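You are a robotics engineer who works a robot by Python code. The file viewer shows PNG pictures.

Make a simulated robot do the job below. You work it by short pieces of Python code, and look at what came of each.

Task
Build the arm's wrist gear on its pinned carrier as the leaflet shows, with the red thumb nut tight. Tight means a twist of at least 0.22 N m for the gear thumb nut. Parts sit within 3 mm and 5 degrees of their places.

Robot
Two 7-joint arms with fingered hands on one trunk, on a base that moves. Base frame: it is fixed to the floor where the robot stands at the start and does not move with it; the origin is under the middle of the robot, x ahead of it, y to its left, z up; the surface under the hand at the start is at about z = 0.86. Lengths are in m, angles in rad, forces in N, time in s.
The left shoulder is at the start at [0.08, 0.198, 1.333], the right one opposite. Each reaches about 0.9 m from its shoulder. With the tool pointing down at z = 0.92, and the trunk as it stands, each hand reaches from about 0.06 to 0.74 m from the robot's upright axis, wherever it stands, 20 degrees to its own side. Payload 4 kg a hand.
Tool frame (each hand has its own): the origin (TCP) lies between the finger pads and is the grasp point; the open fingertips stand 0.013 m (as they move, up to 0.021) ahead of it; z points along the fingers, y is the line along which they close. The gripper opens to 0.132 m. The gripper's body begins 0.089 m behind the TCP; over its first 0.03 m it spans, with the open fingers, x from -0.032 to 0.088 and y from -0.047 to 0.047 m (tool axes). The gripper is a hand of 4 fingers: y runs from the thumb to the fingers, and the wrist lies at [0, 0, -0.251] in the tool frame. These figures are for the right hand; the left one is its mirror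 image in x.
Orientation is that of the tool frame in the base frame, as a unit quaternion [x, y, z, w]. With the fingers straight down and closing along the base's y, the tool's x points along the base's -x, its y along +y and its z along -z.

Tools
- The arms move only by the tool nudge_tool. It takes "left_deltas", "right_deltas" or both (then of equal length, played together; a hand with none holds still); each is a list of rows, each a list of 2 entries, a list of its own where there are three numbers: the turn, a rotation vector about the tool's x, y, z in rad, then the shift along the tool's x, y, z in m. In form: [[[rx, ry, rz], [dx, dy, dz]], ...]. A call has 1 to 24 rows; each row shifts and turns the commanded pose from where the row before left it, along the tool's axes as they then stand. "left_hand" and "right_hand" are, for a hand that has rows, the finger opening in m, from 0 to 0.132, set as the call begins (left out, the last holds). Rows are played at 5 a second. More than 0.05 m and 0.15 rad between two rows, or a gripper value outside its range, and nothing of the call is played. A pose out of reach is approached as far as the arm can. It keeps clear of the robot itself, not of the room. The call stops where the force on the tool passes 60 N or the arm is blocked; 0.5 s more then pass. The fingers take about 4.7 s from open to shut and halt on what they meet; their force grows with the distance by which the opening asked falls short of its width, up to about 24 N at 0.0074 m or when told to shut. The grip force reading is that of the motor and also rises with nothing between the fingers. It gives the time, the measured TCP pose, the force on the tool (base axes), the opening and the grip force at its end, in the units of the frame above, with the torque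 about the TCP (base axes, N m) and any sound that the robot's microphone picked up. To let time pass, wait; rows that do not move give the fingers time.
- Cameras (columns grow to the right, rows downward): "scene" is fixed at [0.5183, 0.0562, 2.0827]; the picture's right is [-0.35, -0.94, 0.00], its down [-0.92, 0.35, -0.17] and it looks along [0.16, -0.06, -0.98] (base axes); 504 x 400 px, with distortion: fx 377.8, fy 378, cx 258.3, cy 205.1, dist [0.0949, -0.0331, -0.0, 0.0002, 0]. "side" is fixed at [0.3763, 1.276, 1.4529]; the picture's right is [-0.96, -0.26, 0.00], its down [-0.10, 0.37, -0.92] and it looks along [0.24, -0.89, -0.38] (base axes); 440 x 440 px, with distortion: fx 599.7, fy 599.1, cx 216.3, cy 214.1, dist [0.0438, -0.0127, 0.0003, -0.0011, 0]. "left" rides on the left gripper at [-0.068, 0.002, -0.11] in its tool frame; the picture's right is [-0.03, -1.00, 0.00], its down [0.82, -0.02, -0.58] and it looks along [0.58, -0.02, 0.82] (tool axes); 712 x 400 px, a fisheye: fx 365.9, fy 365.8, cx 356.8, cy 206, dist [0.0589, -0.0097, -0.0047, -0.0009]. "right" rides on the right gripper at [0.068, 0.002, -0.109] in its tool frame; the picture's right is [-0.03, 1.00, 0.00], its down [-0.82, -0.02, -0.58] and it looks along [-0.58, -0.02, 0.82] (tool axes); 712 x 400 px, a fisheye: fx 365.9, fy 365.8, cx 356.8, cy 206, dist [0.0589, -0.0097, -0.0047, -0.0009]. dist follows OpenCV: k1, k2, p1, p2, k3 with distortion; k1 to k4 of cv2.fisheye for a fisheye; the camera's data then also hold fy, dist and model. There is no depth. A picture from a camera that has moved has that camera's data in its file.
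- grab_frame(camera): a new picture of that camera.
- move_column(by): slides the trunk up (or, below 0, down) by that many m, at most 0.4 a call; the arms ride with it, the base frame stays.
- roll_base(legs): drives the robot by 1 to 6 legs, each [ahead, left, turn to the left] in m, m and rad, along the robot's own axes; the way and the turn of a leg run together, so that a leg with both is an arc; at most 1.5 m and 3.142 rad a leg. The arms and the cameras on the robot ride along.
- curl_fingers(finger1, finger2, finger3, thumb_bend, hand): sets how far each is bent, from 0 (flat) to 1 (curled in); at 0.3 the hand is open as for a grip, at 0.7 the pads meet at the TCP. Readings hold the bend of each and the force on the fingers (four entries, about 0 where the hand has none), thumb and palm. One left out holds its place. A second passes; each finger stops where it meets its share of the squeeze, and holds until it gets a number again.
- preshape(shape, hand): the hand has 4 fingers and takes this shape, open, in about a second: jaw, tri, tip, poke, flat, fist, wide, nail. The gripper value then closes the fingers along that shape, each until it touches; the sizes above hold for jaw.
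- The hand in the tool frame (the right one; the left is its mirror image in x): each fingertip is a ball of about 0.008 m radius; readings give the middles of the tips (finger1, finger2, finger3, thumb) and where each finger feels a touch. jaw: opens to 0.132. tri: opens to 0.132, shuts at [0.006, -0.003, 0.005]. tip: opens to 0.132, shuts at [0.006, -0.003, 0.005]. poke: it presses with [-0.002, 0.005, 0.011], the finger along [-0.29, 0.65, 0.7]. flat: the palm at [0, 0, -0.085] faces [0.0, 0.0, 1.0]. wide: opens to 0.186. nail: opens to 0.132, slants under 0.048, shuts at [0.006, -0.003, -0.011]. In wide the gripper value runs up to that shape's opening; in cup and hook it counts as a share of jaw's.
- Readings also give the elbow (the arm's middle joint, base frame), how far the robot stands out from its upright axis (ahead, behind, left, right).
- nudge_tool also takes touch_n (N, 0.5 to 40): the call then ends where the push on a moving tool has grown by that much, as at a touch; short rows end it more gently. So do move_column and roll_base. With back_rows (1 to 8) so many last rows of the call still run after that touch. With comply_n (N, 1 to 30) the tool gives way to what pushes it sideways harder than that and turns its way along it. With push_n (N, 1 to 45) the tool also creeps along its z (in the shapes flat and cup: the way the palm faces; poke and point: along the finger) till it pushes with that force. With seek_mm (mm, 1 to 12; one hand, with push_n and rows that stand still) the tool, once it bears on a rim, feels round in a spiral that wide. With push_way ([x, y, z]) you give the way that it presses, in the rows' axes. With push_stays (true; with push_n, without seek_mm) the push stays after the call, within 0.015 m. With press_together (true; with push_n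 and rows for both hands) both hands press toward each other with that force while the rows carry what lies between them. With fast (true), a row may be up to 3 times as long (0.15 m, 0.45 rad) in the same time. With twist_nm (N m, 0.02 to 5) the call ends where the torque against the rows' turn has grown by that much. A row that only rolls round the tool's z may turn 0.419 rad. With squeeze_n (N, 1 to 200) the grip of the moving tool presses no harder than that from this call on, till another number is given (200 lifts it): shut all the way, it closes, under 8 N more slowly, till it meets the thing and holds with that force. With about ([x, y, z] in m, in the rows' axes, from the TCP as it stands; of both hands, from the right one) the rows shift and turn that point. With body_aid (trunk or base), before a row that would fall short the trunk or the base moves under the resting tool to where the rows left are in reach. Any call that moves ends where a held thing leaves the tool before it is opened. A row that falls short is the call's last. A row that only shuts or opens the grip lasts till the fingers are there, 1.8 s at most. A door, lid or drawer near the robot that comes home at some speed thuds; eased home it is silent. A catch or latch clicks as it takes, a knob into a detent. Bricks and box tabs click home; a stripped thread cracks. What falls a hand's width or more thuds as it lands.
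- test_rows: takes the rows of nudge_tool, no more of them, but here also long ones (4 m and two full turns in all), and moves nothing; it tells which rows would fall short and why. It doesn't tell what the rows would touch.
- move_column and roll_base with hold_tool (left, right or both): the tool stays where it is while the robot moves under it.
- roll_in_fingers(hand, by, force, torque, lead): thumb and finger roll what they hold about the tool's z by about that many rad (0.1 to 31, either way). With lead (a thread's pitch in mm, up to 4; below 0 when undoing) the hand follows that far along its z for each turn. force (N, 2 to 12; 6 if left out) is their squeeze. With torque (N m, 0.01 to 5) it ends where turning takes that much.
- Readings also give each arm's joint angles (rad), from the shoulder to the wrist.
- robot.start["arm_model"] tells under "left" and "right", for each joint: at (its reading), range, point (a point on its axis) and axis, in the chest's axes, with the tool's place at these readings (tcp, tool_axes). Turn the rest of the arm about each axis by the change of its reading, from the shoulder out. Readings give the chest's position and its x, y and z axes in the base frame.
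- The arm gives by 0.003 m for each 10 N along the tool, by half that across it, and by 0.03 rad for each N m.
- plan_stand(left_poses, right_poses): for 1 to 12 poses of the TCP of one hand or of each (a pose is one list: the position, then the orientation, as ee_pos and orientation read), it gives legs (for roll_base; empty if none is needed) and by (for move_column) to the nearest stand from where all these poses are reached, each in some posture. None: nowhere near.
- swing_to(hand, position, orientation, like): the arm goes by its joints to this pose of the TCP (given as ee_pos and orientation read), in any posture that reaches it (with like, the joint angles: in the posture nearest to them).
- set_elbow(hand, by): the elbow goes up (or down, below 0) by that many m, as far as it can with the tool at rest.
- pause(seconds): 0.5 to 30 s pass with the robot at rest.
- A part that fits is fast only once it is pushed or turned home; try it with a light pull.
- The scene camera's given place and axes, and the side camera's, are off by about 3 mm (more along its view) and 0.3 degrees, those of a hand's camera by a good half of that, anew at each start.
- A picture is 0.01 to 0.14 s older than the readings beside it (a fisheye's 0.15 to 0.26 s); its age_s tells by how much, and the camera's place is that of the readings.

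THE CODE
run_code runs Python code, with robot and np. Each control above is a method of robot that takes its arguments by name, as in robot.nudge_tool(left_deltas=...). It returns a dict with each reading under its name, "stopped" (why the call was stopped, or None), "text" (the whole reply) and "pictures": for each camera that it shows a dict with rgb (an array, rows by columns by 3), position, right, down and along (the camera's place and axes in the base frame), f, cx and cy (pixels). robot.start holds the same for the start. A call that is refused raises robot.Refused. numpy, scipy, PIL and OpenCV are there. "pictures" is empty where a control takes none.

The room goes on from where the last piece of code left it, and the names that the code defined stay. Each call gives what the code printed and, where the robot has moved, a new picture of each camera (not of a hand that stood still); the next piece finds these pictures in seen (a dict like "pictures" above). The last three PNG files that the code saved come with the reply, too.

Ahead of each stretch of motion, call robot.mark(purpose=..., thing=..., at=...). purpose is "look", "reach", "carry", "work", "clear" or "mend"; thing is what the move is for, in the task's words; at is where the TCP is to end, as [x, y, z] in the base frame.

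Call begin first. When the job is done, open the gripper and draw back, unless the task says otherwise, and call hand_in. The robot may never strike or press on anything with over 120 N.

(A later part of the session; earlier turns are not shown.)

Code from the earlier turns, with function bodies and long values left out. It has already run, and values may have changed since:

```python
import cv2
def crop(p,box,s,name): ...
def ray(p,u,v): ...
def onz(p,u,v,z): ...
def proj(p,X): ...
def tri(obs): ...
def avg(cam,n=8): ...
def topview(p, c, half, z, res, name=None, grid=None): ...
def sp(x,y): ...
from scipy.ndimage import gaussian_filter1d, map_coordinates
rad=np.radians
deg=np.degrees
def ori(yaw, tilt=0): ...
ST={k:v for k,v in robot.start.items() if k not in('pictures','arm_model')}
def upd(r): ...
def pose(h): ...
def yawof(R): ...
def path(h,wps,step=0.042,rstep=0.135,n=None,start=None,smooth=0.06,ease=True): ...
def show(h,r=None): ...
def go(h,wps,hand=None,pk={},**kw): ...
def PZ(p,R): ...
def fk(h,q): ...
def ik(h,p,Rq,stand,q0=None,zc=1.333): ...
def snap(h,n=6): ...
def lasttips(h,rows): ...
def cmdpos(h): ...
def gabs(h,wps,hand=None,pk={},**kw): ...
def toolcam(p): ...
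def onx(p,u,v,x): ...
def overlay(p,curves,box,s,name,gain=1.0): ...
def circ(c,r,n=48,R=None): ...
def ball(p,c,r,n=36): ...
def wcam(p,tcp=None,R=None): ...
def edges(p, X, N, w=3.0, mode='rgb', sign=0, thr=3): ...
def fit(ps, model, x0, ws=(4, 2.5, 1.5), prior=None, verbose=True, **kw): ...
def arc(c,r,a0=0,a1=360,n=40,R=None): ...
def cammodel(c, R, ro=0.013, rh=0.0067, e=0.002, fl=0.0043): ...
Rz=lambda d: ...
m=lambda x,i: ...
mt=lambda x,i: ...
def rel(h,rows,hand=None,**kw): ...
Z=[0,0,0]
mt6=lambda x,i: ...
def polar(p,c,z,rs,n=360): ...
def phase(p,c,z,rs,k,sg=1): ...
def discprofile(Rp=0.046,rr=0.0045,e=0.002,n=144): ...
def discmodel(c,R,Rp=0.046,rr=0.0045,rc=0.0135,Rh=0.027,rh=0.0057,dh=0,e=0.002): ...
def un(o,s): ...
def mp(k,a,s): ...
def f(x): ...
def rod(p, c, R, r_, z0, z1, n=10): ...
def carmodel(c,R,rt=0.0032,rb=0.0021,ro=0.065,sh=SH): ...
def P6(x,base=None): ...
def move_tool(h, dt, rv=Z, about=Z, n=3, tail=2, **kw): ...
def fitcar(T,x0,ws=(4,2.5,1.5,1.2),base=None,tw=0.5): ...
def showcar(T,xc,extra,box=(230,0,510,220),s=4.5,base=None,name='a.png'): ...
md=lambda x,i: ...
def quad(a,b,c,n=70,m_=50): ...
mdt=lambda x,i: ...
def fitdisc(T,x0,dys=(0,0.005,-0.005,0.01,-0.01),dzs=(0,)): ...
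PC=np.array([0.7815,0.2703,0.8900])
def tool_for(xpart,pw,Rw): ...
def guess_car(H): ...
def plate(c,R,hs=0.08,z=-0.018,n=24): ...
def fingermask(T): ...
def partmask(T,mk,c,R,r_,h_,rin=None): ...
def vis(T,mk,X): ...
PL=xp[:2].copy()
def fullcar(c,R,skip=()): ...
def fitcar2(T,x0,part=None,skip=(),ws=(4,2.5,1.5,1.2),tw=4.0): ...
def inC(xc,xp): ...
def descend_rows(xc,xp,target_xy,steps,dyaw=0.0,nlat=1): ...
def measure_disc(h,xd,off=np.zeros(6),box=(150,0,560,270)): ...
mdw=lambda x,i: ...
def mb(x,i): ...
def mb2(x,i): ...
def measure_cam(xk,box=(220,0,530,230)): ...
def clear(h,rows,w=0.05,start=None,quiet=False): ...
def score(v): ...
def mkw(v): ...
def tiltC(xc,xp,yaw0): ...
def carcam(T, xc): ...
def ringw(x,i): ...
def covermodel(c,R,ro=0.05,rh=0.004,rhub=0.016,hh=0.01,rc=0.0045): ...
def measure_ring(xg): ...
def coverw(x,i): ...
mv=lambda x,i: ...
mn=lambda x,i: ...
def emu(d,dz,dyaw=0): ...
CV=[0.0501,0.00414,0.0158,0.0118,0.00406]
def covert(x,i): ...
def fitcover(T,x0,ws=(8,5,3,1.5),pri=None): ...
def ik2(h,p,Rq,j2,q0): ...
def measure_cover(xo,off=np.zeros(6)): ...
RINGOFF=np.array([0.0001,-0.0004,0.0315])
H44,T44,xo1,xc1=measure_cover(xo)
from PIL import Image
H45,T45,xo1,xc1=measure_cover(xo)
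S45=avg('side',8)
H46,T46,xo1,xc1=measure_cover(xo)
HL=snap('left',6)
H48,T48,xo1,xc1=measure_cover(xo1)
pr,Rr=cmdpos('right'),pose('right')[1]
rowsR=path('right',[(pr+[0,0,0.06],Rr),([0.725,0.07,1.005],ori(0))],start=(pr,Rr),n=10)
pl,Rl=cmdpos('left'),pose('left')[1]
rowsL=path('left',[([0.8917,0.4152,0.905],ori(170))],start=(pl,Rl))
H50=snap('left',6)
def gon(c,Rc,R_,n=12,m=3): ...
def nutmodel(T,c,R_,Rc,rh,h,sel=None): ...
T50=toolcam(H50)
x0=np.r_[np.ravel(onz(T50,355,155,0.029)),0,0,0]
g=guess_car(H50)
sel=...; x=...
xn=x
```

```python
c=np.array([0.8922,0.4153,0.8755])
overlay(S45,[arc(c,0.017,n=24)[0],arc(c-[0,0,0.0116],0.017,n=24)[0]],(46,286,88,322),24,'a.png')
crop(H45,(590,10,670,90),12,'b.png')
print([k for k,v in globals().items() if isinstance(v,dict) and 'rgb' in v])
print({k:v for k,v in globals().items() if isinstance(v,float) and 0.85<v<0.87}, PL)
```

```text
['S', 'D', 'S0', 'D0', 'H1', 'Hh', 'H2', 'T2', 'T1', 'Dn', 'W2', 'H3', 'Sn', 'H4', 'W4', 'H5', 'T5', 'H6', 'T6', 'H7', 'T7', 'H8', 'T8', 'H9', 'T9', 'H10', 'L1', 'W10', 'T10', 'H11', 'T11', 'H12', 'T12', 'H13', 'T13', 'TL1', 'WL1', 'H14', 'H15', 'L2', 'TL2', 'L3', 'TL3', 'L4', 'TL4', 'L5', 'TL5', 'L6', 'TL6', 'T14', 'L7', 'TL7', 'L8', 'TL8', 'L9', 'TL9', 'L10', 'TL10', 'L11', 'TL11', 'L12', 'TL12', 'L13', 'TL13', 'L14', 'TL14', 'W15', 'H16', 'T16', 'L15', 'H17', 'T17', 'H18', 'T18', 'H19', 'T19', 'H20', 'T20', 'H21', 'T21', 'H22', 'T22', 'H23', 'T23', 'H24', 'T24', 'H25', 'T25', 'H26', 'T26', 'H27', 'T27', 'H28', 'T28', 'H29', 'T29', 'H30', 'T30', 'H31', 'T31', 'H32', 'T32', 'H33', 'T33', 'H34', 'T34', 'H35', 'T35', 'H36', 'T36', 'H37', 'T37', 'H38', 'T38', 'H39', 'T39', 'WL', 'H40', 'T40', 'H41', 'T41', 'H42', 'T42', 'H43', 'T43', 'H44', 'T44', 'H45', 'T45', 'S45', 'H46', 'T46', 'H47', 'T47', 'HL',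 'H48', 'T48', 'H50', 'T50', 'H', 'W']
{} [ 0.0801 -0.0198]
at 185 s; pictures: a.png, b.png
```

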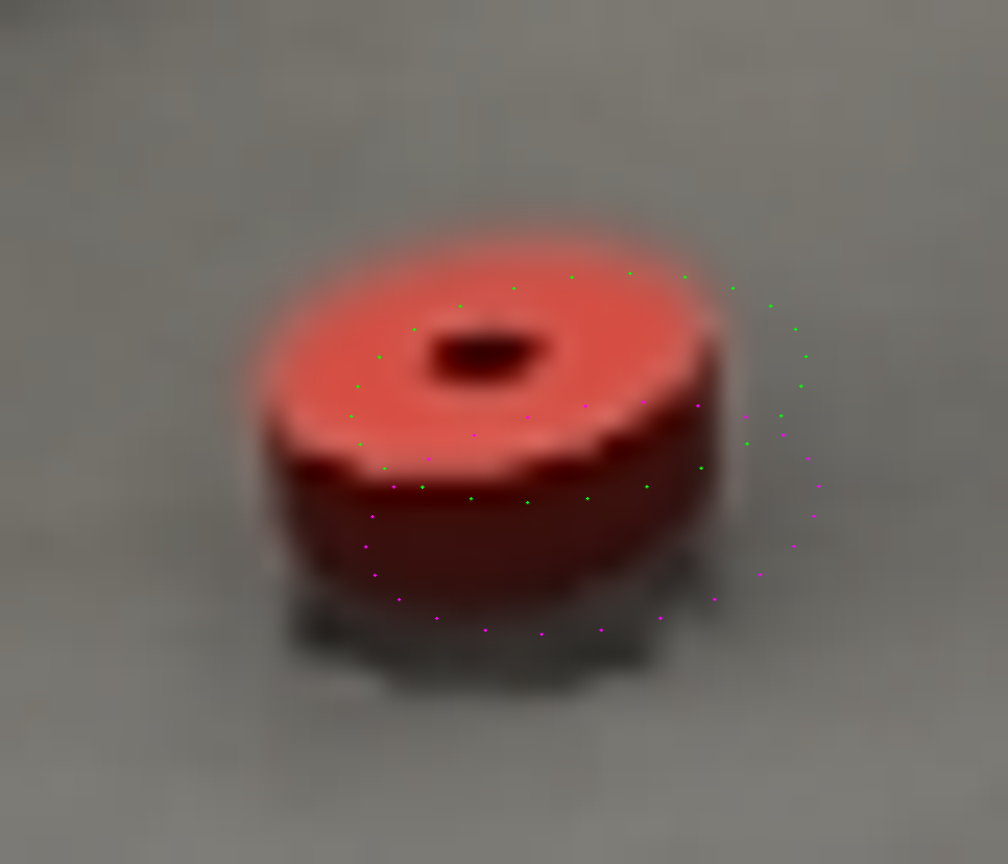

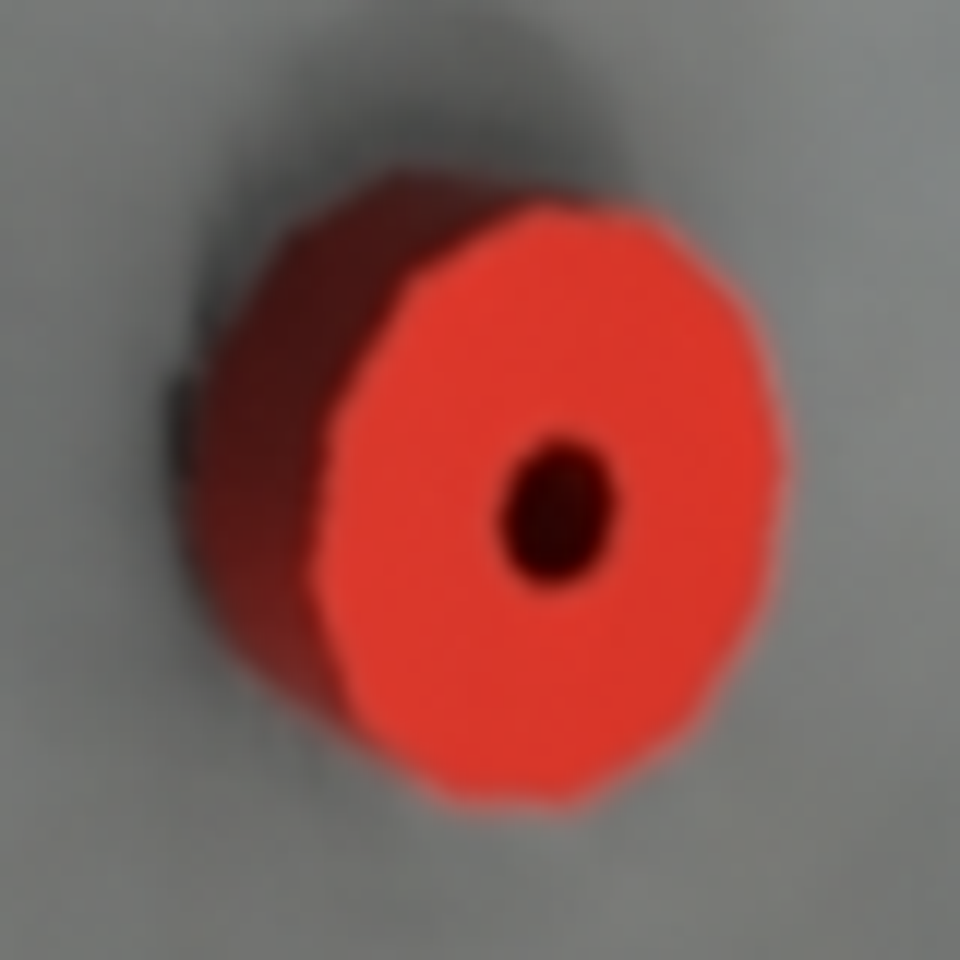

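```python
r=move_tool('left',[0.0017,0.0006,0.0255],rv=[0,0,-rad(11)],n=5,tail=2,touch_n=2.5)
def fitnut(T,x0,ws=(5,3,1.5,1.2),tw=0.0,Rc=0.0171,show_=True):
    mk=fingermask(T); sel=nutmodel(T,*P6(x0),Rc,0.004,0.0118)
    V=[vis(T,mk,X) for X,N,o in nutmodel(T,*P6(x0),Rc,0.004,0.0118,sel)]
    mm=lambda x,i:[(X[v],N[v],o) for (X,N,o),v in zip(nutmodel(T,*P6(x),Rc,0.004,0.0118,sel),V) if v.sum()>1]
    x=fit([T],mm,x0[:6],ws=ws,prior=lambda x:[(x[4]-x0[4])*tw,(x[5]-x0[5])*tw]); T['np']=np.vstack([c[0] for c in mm(x,0)])
    if show_: overlay(T,[T['np']],(260,90,450,260),6,'a.png',1.2)
    return x
H51=snap('left',6); T51=toolcam(H51); xn=fitnut(T51,np.array([0,0,0.002,-15,-0.17,-0.07]),ws=(8,5,3,1.5,1.2),tw=2)
```

```text
left t 186.4 pos [0.8946 0.4139 0.8797] yaw -179.08 z [ 0.    -0.002 -1.   ] F [-0.1, 0.1, 0.5] T [0.0, 0.04, 0.03] w 0.0396 grip 0.2 ff [0.0, 0.0, 0.1, 0.0, 0.0, 0.0] stop None
  tips [[-0.0178, 0.0285, 0.0053], [0.0184, 0.0283, 0.0058], [0.0181, -0.0272, 0.005], [-0.0185, -0.0281, 0.0042]] q [-0.065, 0.195, 0.48, 0.967, 2.477, 2.011, 0.984]
   {'left_mean force': [-0.06, -0.1, 0.1], 'right_mean force': [-0.1, -0.22, 0.14], "left joints allow a turn about the tool's z of": [4.014, -1.92], 'stops so far': 2}
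fit n 65 med 0.19 inl 0.98 [-0.00104, -0.00025, 0.00366, 16904.47424, -0.10545, -0.12441]
at 186 s; pictures: scene, left, side, a.png
```

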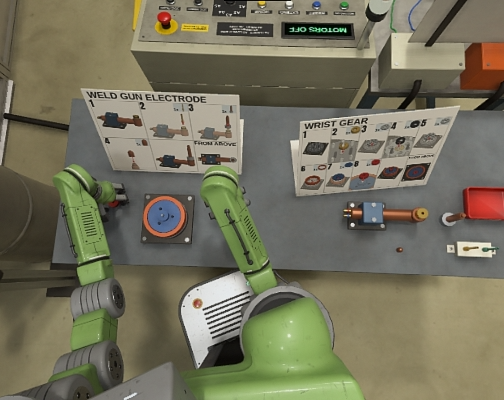

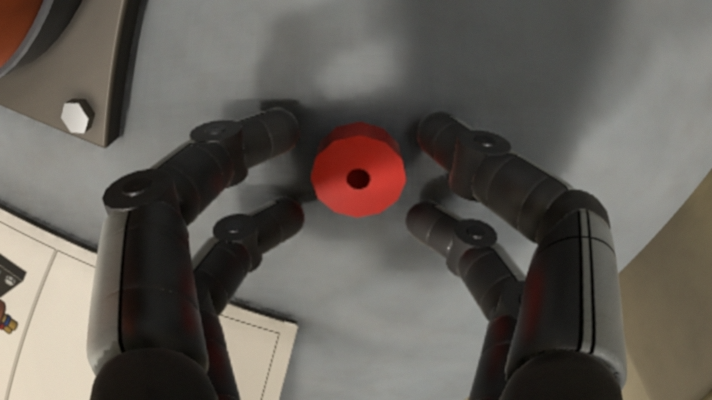

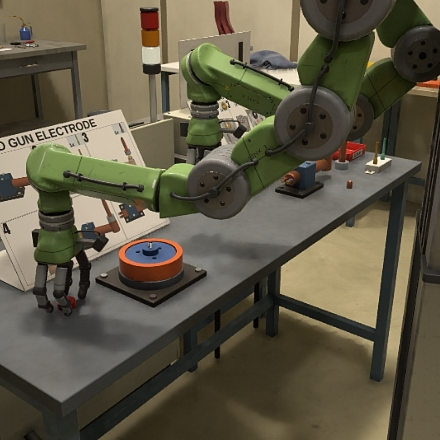

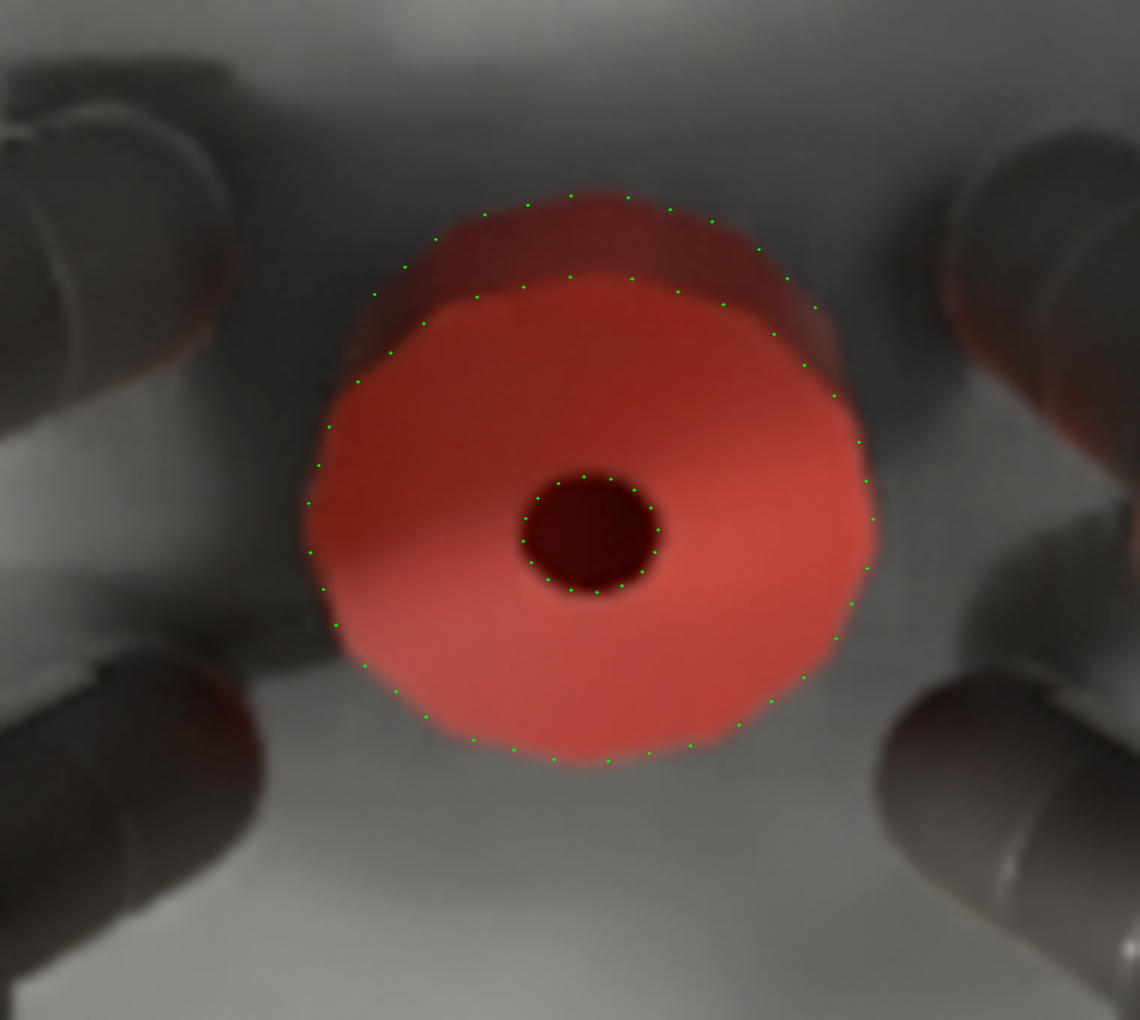

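```python
r=rel('left',[[Z,[-0.0006,0,0.001]],[Z,[0,0,0.001]],[Z,[0,0,0.001]],[Z,Z]],touch_n=1.5)
H52=snap('left',6); T52=toolcam(H52); xn=fitnut(T52,np.array([-0.0005,0,0.002,-15,-0.17,-0.07]),ws=(4,3,1.5,1.2),tw=2); print(cmdpos('left'))
```

```text
left t 187.4 pos [0.8939 0.4137 0.8748] yaw -179.08 z [ 0.    -0.002 -1.   ] F [0.3, -0.5, -0.3] T [-0.02, 0.0, 0.01] w 0.0396 grip 0.2 ff [0.0, 0.0, 0.0, 0.0, 0.1, 0.1] stop None
  tips [[-0.0178, 0.0285, 0.0053], [0.0184, 0.0283, 0.0058], [0.0181, -0.0272, 0.005], [-0.0185, -0.0281, 0.0042]] q [-0.065, 0.195, 0.471, 0.965, 2.484, 1.997, 0.99]
   {"left joints allow a turn about the tool's z of": [4.014, -1.92], 'stops so far': 2}
fit n 66 med 0.20 inl 0.98 [-0.0002, -0.00027, 0.00156, -15.13004, -0.02664, -0.088]
[0.8922 0.4149 0.8761]
at 187 s; pictures: scene, left, side, a.png
```

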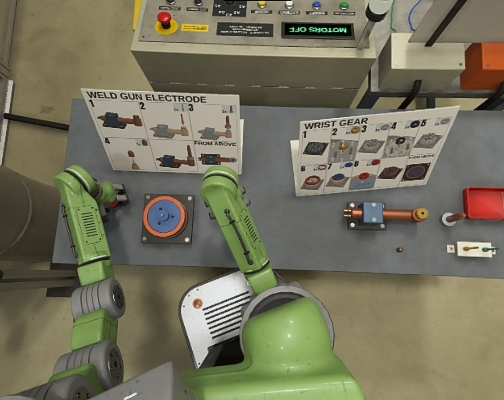

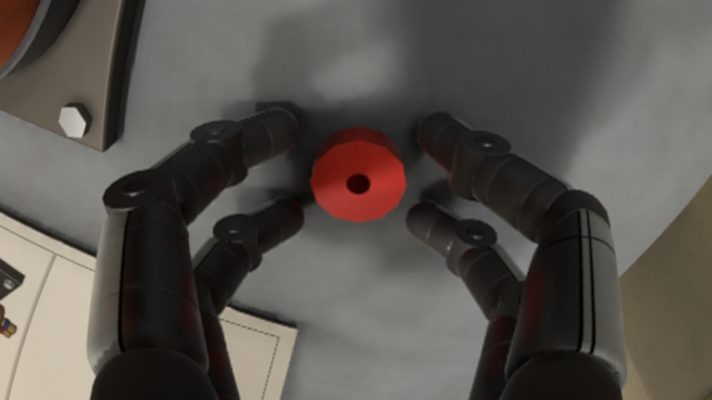

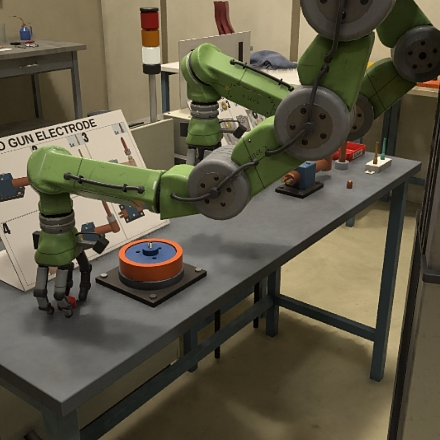

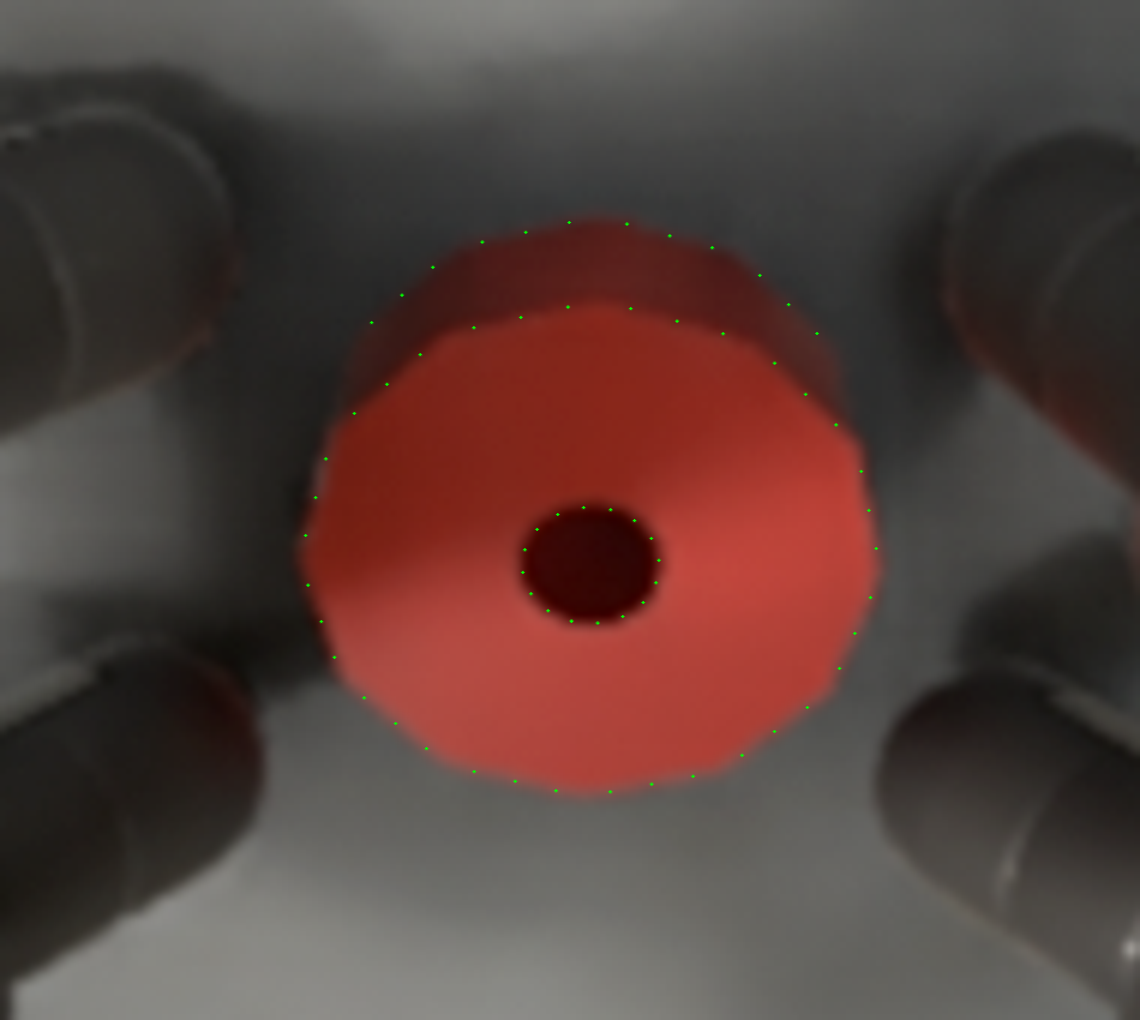

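```python
r=rel('left',[[Z,Z]]*2,hand=0.0,squeeze_n=10)
H53=snap('left',6); T53=toolcam(H53); xn=fitnut(T53,np.array([-0.0002,0,0.0016,-15,-0.05,-0.07]),ws=(4,3,1.5,1.2),tw=0.5)
```

```text
left t 189.6 pos [0.8939 0.4137 0.8747] yaw -179.08 z [ 0.    -0.002 -1.   ] F [0.0, 0.1, -0.1] T [0.03, 0.01, -0.01] w 0.008 grip 10.1 ff [9.4, 8.6, 9.9, 0.0, 10.9, 0.0] stop None
  tips [[-0.0179, 0.013, 0.0041], [0.0183, 0.0109, 0.0058], [0.0182, -0.0098, 0.004], [-0.0193, -0.0097, 0.0042]] q [-0.065, 0.195, 0.471, 0.965, 2.484, 1.997, 0.99]
   {'left_mean force': [-0.24, 0.04, 0.03], 'left_touch': [[-0.0147, 0.0083, 0.0044], [0.0138, 0.0076, 0.0049], [0.0146, -0.0069, 0.0043], [-0.0158, -0.0048, 0.0046]], 'right_mean force': [-0.12, -0.23, 0.0], "left joints allow a turn about the tool's z of": [4.014, -1.92], 'stops so far': 2}
fit n 25 med 0.26 inl 0.84 [0.00041, 0.00165, -4e-05, -20.89754, -0.07739, 0.33108]
at 190 s; pictures: scene, left, side, a.png
```

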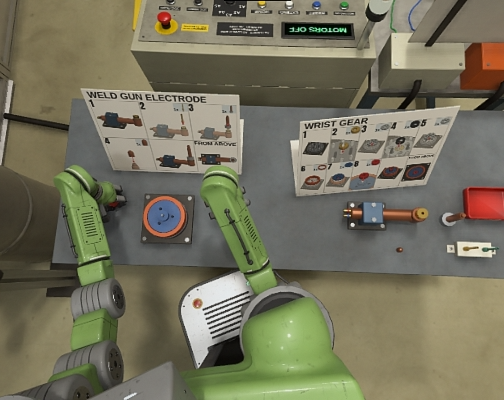

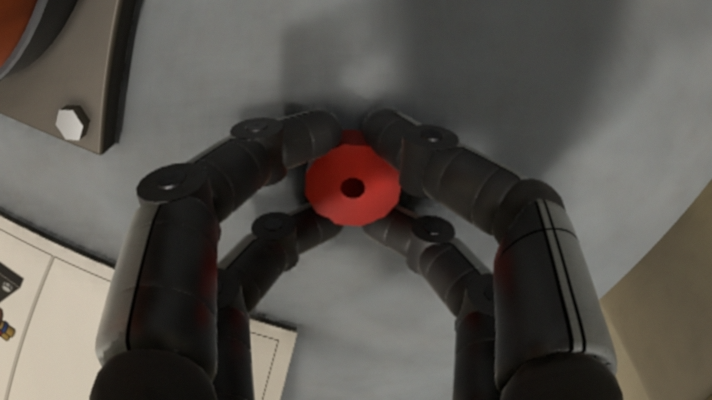

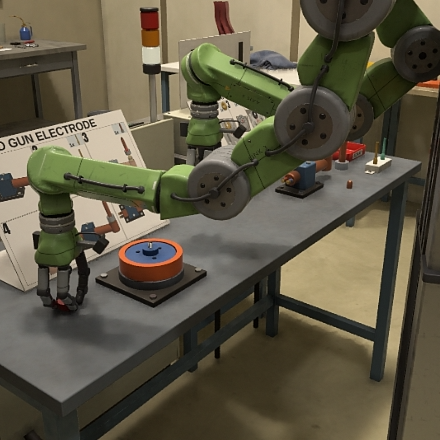

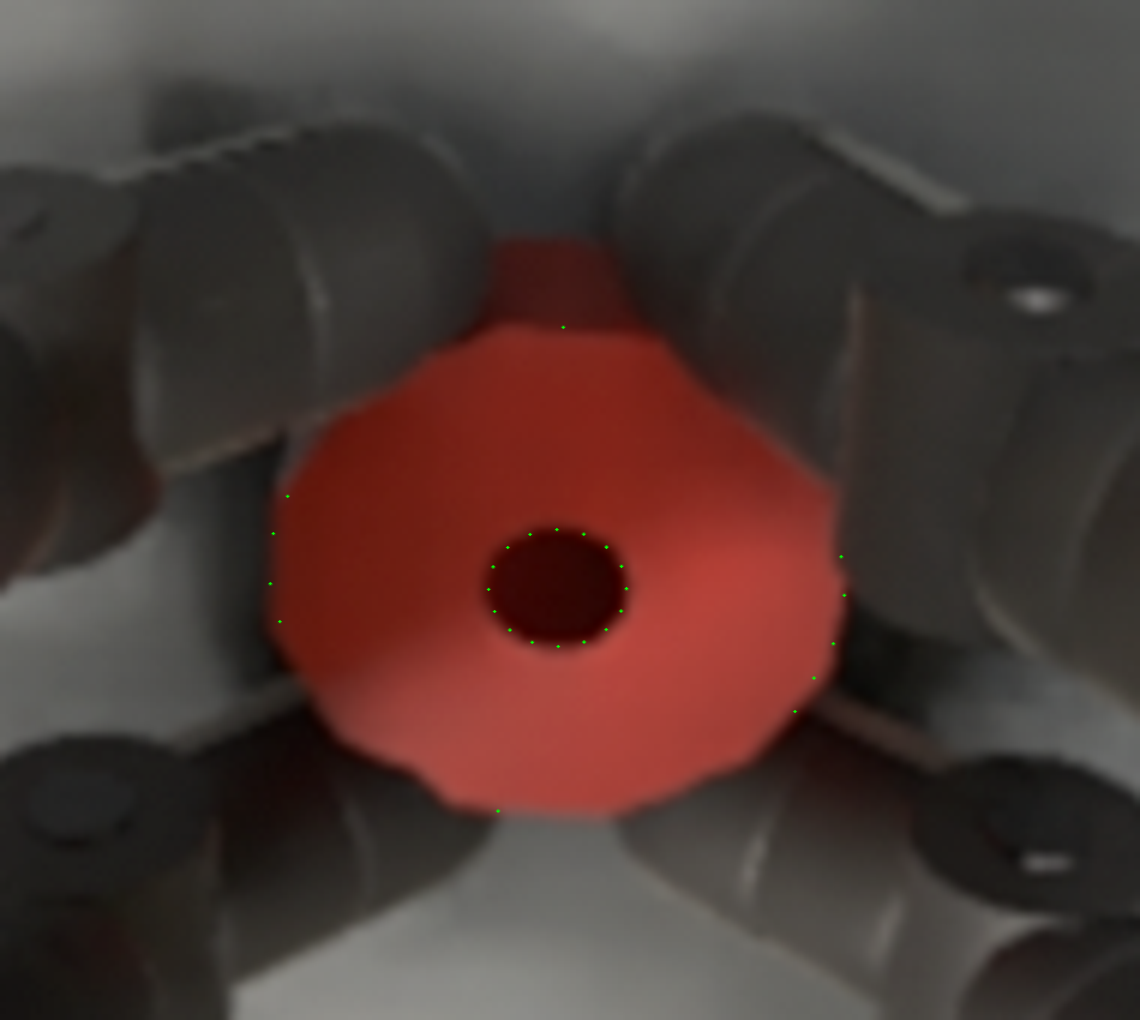

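```python
pl,Rl=cmdpos('left'),pose('left')[1]
for yw in (255,265,275,285,295):
    tgt=np.r_[PC[:2],0.968]-ori(yw).apply([0.0004,0.0016,0])
    rows=path('left',[(pl+[0,0,0.05],ori(186)),([0.815,0.314,0.985],ori(yw-22)),(tgt,ori(yw))],start=(pl,Rl))
    t=robot.test_rows(left_deltas=rows); print(yw,len(rows),t['text'][:400]); clear('left',rows,0.01,(pl,Rl))
print({k:v for k,v in t.items() if k not in('text','pictures')})
```

```text
255 12 every row is in reach
left fingertips at the last pose, as now bent (base frame): [[0.788, 0.249, 0.964], [0.796, 0.285, 0.963], [0.775, 0.29, 0.964], [0.766, 0.253, 0.964]]
78fi 92fi 102fi 111fi 120fi 129fi 138fi 147fi 153fi 156fi 158fi 158fi
265 13 every row is in reach
left fingertips at the last pose, as now bent (base frame): [[0.792, 0.251, 0.964], [0.793, 0.287, 0.963], [0.772, 0.289, 0.964], [0.77, 0.251, 0.964]]
78fi 91fi 101fi 109fi 117fi 124fi 132fi 140fi 148fi 154fi 155fi 156fi 156fi
275 14 every row is in reach
left fingertips at the last pose, as now bent (base frame): [[0.795, 0.253, 0.964], [0.79, 0.288, 0.963], [0.769, 0.287, 0.964], [0.773, 0.249, 0.964]]
78fi 91fi 100fi 107fi 114fi 120fi 127fi 135fi 142fi 150fi 152fi 154fi 155fi 155fi
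285 15 every row is in reach
left fingertips at the last pose, as now bent (base frame): [[0.798, 0.255, 0.964], [0.786, 0.289, 0.963], [0.766, 0.284, 0.964], [0.777, 0.247, 0.964]]
78fi 90fi 99fi 105fi 112fi 117fi 124fi 131fi 138fi 144fi 148fi 151fi 153fi 154fi 155fi
295 17 every row is in reach
left fingertips at the last pose, as now bent (base frame): [[0.8, 0.258, 0.964], [0.783, 0.29, 0.963], [0.764, 0.281, 0.964], [0.781, 0.247, 0.964]]
78fi 89fi 97fi 103fi 108fi 113fi 119fi 124fi 130fi 137fi 140fi 144fi 148fi 151fi 153fi 154fi 154fi
{'stopped': None, 'every row is in reach': '', 'left fingertips at the last pose, as now bent (base frame)': [[0.8, 0.258, 0.964], [0.783, 0.29, 0.963], [0.764, 0.281, 0.964], [0.781, 0.247, 0.964]]}
at 190 s; pictures: scene, side
```

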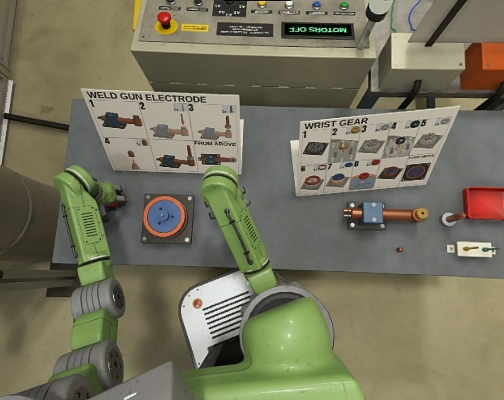

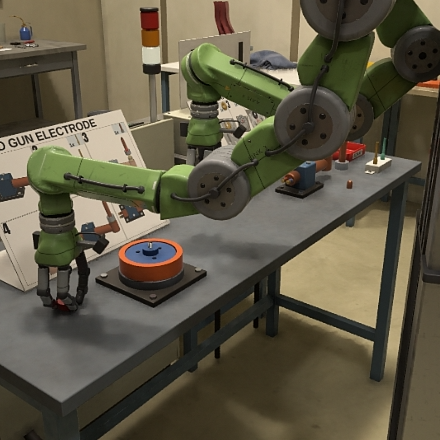

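```python
robot.mark(purpose='carry',thing='red thumb nut',at=[0.7815,0.2703,0.955])
yw=275; tgt=np.r_[PC[:2],0.966]-ori(yw).apply([0.0004,0.0016,0])
rows=path('left',[(pl+[0,0,0.05],ori(186)),([0.815,0.314,0.982],ori(yw-22)),(tgt,ori(yw))],start=(pl,Rl))
r=rel('left',rows+[[Z,Z]]*2)
H54=snap('left',6); T54=toolcam(H54); xn=fitnut(T54,np.r_[xn[:4],-0.05,0],ws=(4,3,1.5,1.2),tw=0.5)
print(RINGOFF, inC(xc1,xo1))
```

```text
left t 193.2 pos [0.7807 0.2681 0.9661] yaw -84.89 z [-0.0012 -0.0043 -1.    ] F [0.3, 0.1, -0.8] T [0.03, 0.0, 0.0] w 0.0077 grip 10.3 ff [10.3, 8.2, 12.9, 0.0, 13.1, 0.0] stop None
  tips [[-0.0186, 0.0147, 0.0045], [0.018, 0.0119, 0.0037], [0.0182, -0.0098, 0.004], [-0.0196, -0.0089, 0.0045]] q [-0.456, -0.04, 0.55, 1.494, 2.014, 2.679, 2.557]
   {'left_mean force': [-0.03, -0.2, -0.07], 'left_touch': [[-0.0147, 0.0086, 0.0046], [0.0141, 0.0075, 0.0044], [0.0139, -0.0068, 0.0041], [-0.0159, -0.006, 0.005]], 'right_mean force': [0.12, -0.02, 0.44], "left joints allow a turn about the tool's z of": [5.934, -0.524], 'stops so far': 2}
fit n 20 med 0.14 inl 1.00 [-0.00303, 0.00091, -0.00489, -16.95962, -0.27325, -0.03059]
[ 0.0001 -0.0004  0.0315] (array([-0.0002, -0.0002,  0.0306]), array([ -0.2516,  -0.1259, 119.6833]))
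at 193 s; pictures: scene, left, side, a.png
```

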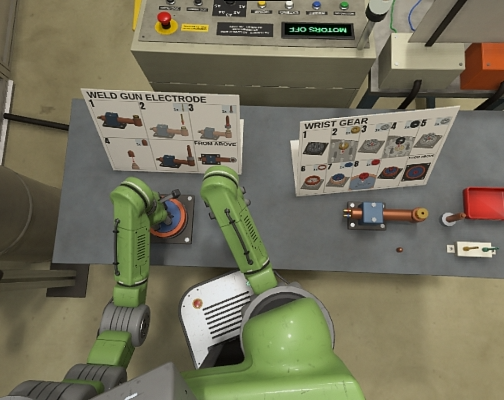

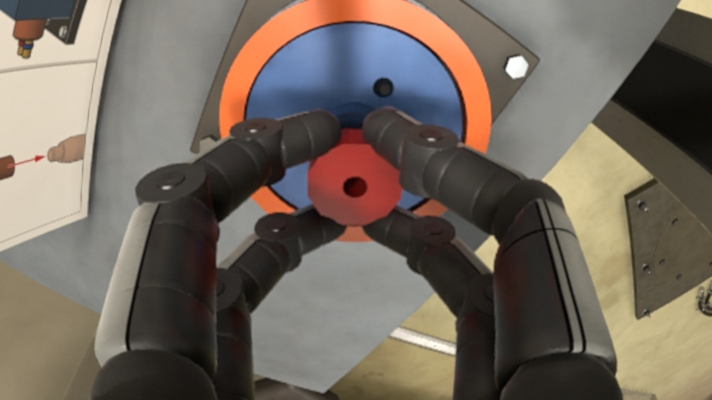

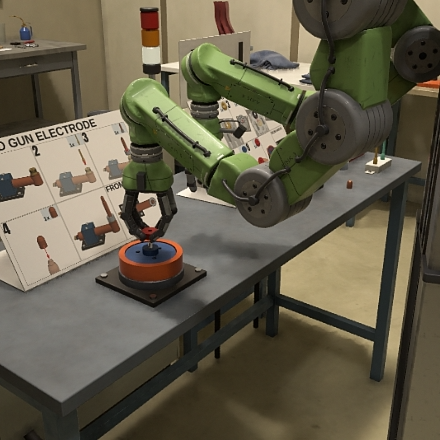

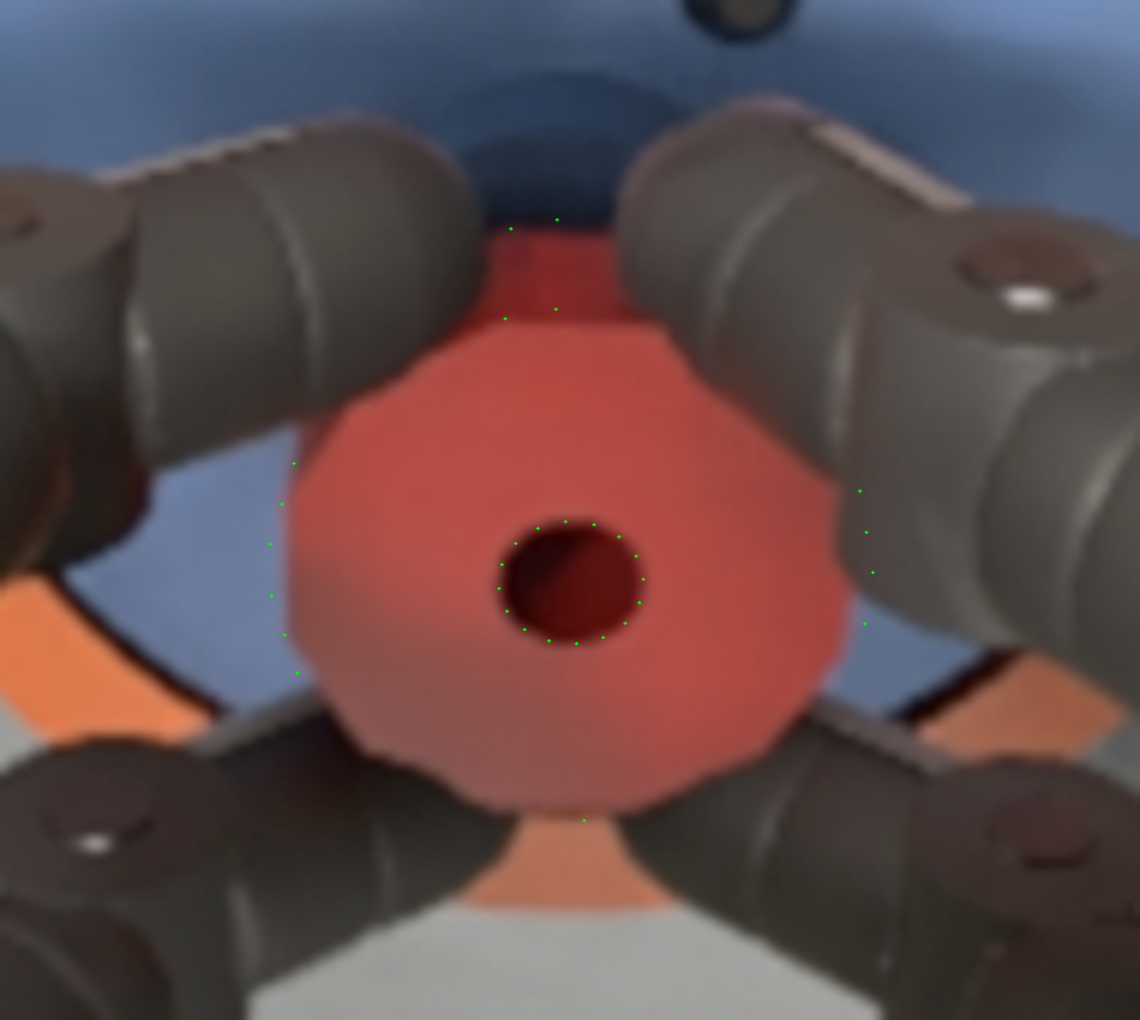

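```python
def redness(T,X):
    uv=proj(T,X); im=T['f32']; v=np.array([map_coordinates(im[...,k],[uv[:,1],uv[:,0]],order=1) for k in range(3)]); return (v[0]-v[1])/(v[0]+5)
def fitnut(T,x0,tw=1.0,Rc=0.0171,h=0.0118,ws=(3,2,1.2)):
    x=np.array(x0[:6],float); t0=x[4:6].copy(); y0=x[3]
    Tn=dict(T); Tn['tips']=T['tips'][[0,3]]; mk=cv2.erode(fingermask(Tn),np.ones((7,7),np.uint8))
    for w in ws:
        sel=nutmodel(T,*P6(x),Rc,0.0041,h); M=nutmodel(T,*P6(x),Rc,0.0041,h,sel)
        V=[vis(T,mk,X) for X,N,o in M]
        mm=lambda x,i:[(X[v],N[v],o) for (X,N,o),v in zip(nutmodel(T,*P6(x),Rc,x[6],h,sel),V) if v.sum()>1]
        xx=fit([T],mm,np.r_[x,0.0041],ws=(w,),prior=lambda x:[(x[4]-t0[0])*tw,(x[5]-t0[1])*tw,(x[3]-y0)*0.01],verbose=w==ws[-1]); x=xx[:6]
    T['np']=np.vstack([c[0] for c in mm(xx,0)]); return x
def fitasm(T,g,xn=None,tw=4):
    mk=fingermask(T)
    if xn is not None: mk=partmask(T,mk,*P6(xn),0.019,0.013)
    def model(x):
        c_,R_=P6(x); cr=c_+R_.apply(RINGOFF); cc=c_+R_.apply([-0.0002,-0.0002,0.0306])
        return plate(c_,R_,*PL,n=48)+[(*arc(cr,0.0633,n=90,R=R_),{}),(*arc(cr,0.0516,n=80,R=R_),{})]+covermodel(cc,R_,*CV)[1:4]
    c_,R_=P6(g); mkr=partmask(T,mk,c_+R_.apply([0,0,0.0315]),R_,0.067,0.0515)
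    V=[vis(T,mkr if k<4 else mk,X) for k,(X,N,o) in enumerate(model(g))]
    mm=lambda x,i:[(X[v],N[v],o) for (X,N,o),v in zip(model(x),V) if v.sum()>1]
    x=fit([T],mm,g,ws=(7,5,3,1.5,1.2),prior=lambda x:[(x[4]-g[4])*tw,(x[5]-g[5])*tw]); T['ap']=np.vstack([c[0] for c in mm(x,0)]); return x
def studtop(x): c_,R_=P6(x); return c_+R_.apply([0,0,0.0542])
xn=fitnut(T54,[0.0008,0.0009,0.0016,-28,0,0],tw=0.3)
g=guess_car(H54); xa=fitasm(T54,g,xn); print(g); print('stud top',studtop(xa),studtop(g))
overlay(T54,[T54['ap'],T54['np']],(160,0,560,260),3.4,'a.png',1.2)
HR=snap('right',8); W=wcam(HR); overlay(W,[np.array([PC+[0,0,z] for z in (0.0424,0.0542)])],(600,150,700,260),10,'b.png',1.2)
print(proj(T48,studtop(xc1)[None]))
```

```text
fit n 46 med 0.19 inl 0.93 [-8e-05, 0.00088, -0.00017, -31.25765, -1.05045, 0.52359, 0.00418]
fit n 154 med 0.10 inl 0.94 [0.00148, 0.00143, 0.077, -27.98915, 0.19921, 0.22811]
[  0.0024   0.0011   0.0761 -27.7058  -0.0918   0.2392]
stud top [0.0013 0.0016 0.0228] [0.0022 0.001  0.0219]
[[352.6801 199.4032]]
at 193 s; pictures: a.png, b.png
```

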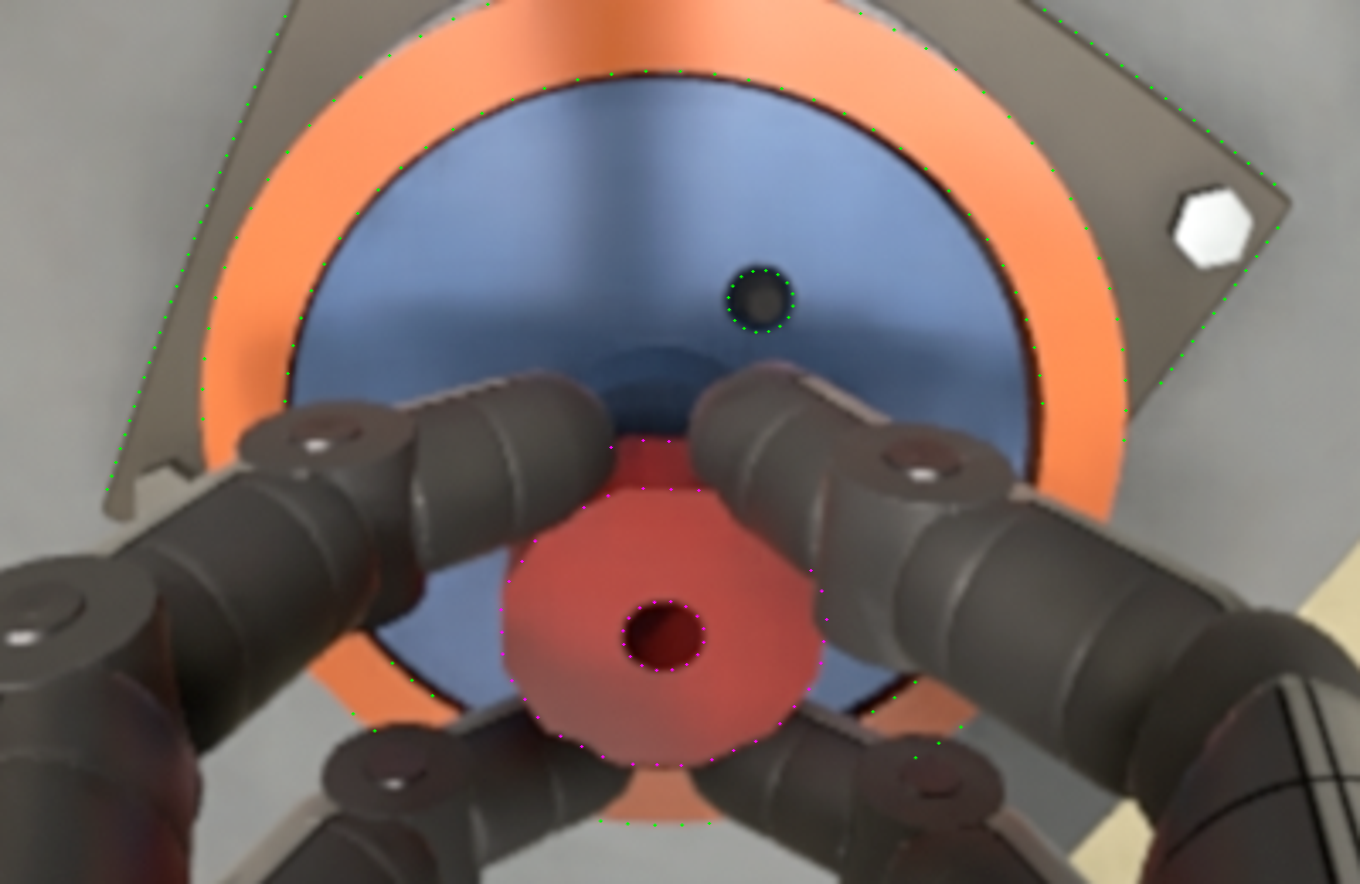

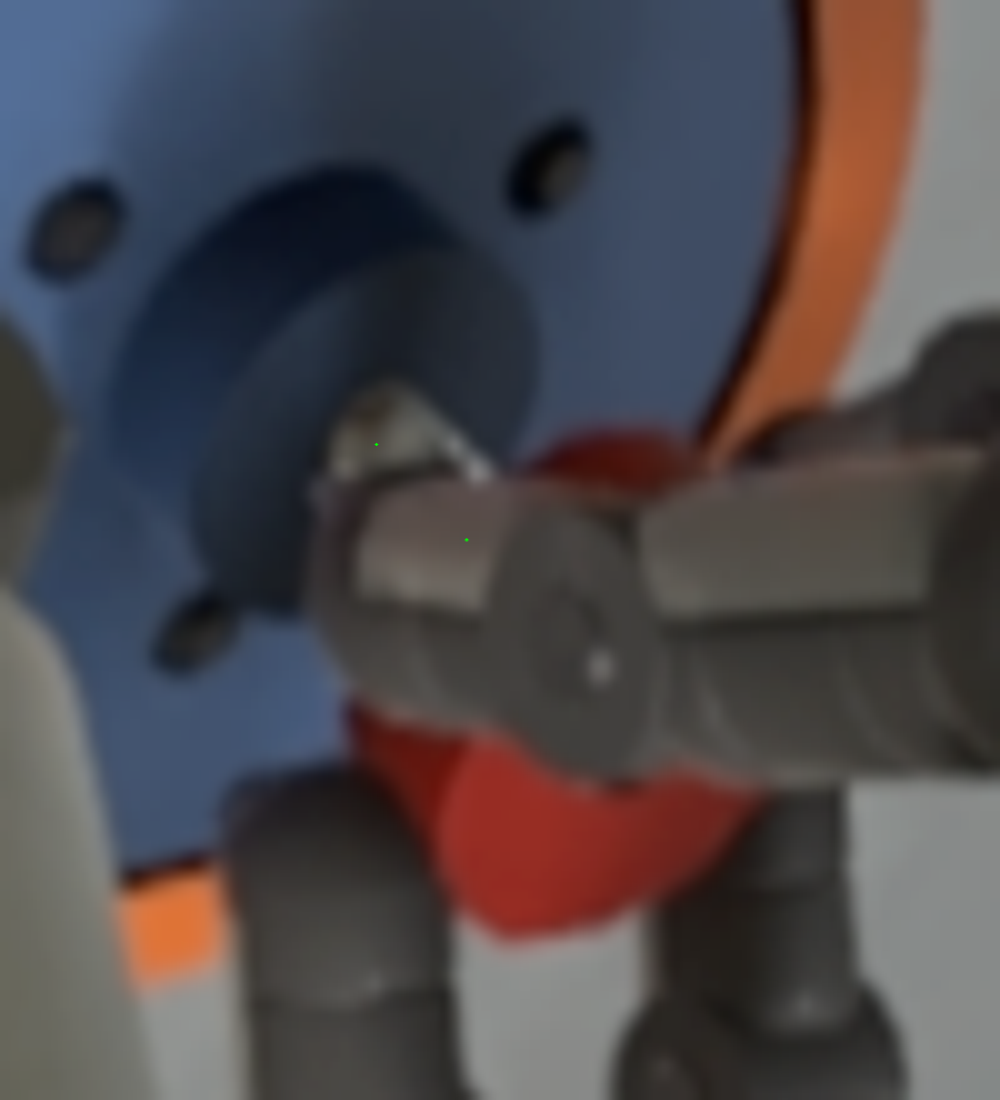

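```python
rows=[[Z,[0.0010,0.0006,0.003]],[Z,[0,0,0.003]],[Z,[0,0,0.002]]]+[[Z,[0,0,0.0012]]]*8+[[Z,Z]]*2
r=rel('left',rows,touch_n=2)
def meas(xn,yaw=None,tw=0.3):
    H=snap('left',6); T=toolcam(H); x0=np.r_[xn[:3],xn[3] if yaw is None else yaw,0,0]; xn=fitnut(T,x0,tw=tw); g=guess_car(H); xa=fitasm(T,g,xn)
    print('stud top (tool)',studtop(xa),'by readings',studtop(g)); print('nut top in carrier',*inC(xa,xn))
    overlay(T,[T['ap'],T['np']],(160,0,560,290),3.2,'a.png',1.2); return H,T,xn,xa
H55,T55,xn,xa=meas(xn)
```

```text
left t 194.6 pos [0.7811 0.2708 0.959 ] yaw -84.89 z [-0.0012 -0.0043 -1.    ] F [0.0, -0.5, -0.1] T [-0.01, 0.02, 0.0] w 0.0076 grip 9.7 ff [9.9, 8.4, 13.0, 0.0, 13.4, 0.1] stop stopped in row 4 (left hand): the force on the tool changed by as much as was asked; the commanded pose now lies on the row's line, as far along as the tool got
  tips [[-0.0186, 0.0147, 0.0045], [0.0178, 0.0108, 0.0052], [0.0182, -0.0098, 0.004], [-0.0184, -0.0089, 0.0054]] q [-0.45, -0.028, 0.515, 1.503, 2.044, 2.644, 2.581]
   {'left_touch': [[-0.015, 0.0084, 0.0044], [0.0137, 0.0067, 0.0056], [0.014, -0.0078, 0.0043], [-0.0163, -0.0061, 0.0052]], "left joints allow a turn about the tool's z of": [5.934, -0.524], 'stops so far': 2, 'stopped in row 4 (left hand)': "the force on the tool changed by as much as was asked; the commanded pose now lies on the row's line, as far along as the tool got"}
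fit n 46 med 0.13 inl 0.98 [-0.00018, 0.00094, -0.0004, -31.53672, 0.18295, 0.00323, 0.00415]
fit n 153 med 0.11 inl 0.95 [-8e-05, 0.00022, 0.07028, -27.93069, 0.18362, 0.20247]
stud top (tool) [-0.0003  0.0004  0.0161] by readings [-0.0005  0.0004  0.0148]
nut top in carrier [-0.0004  0.0004  0.0707] [ 0.0994 -0.1727 -3.6063]
at 195 s; pictures: scene, left, side, a.png
```

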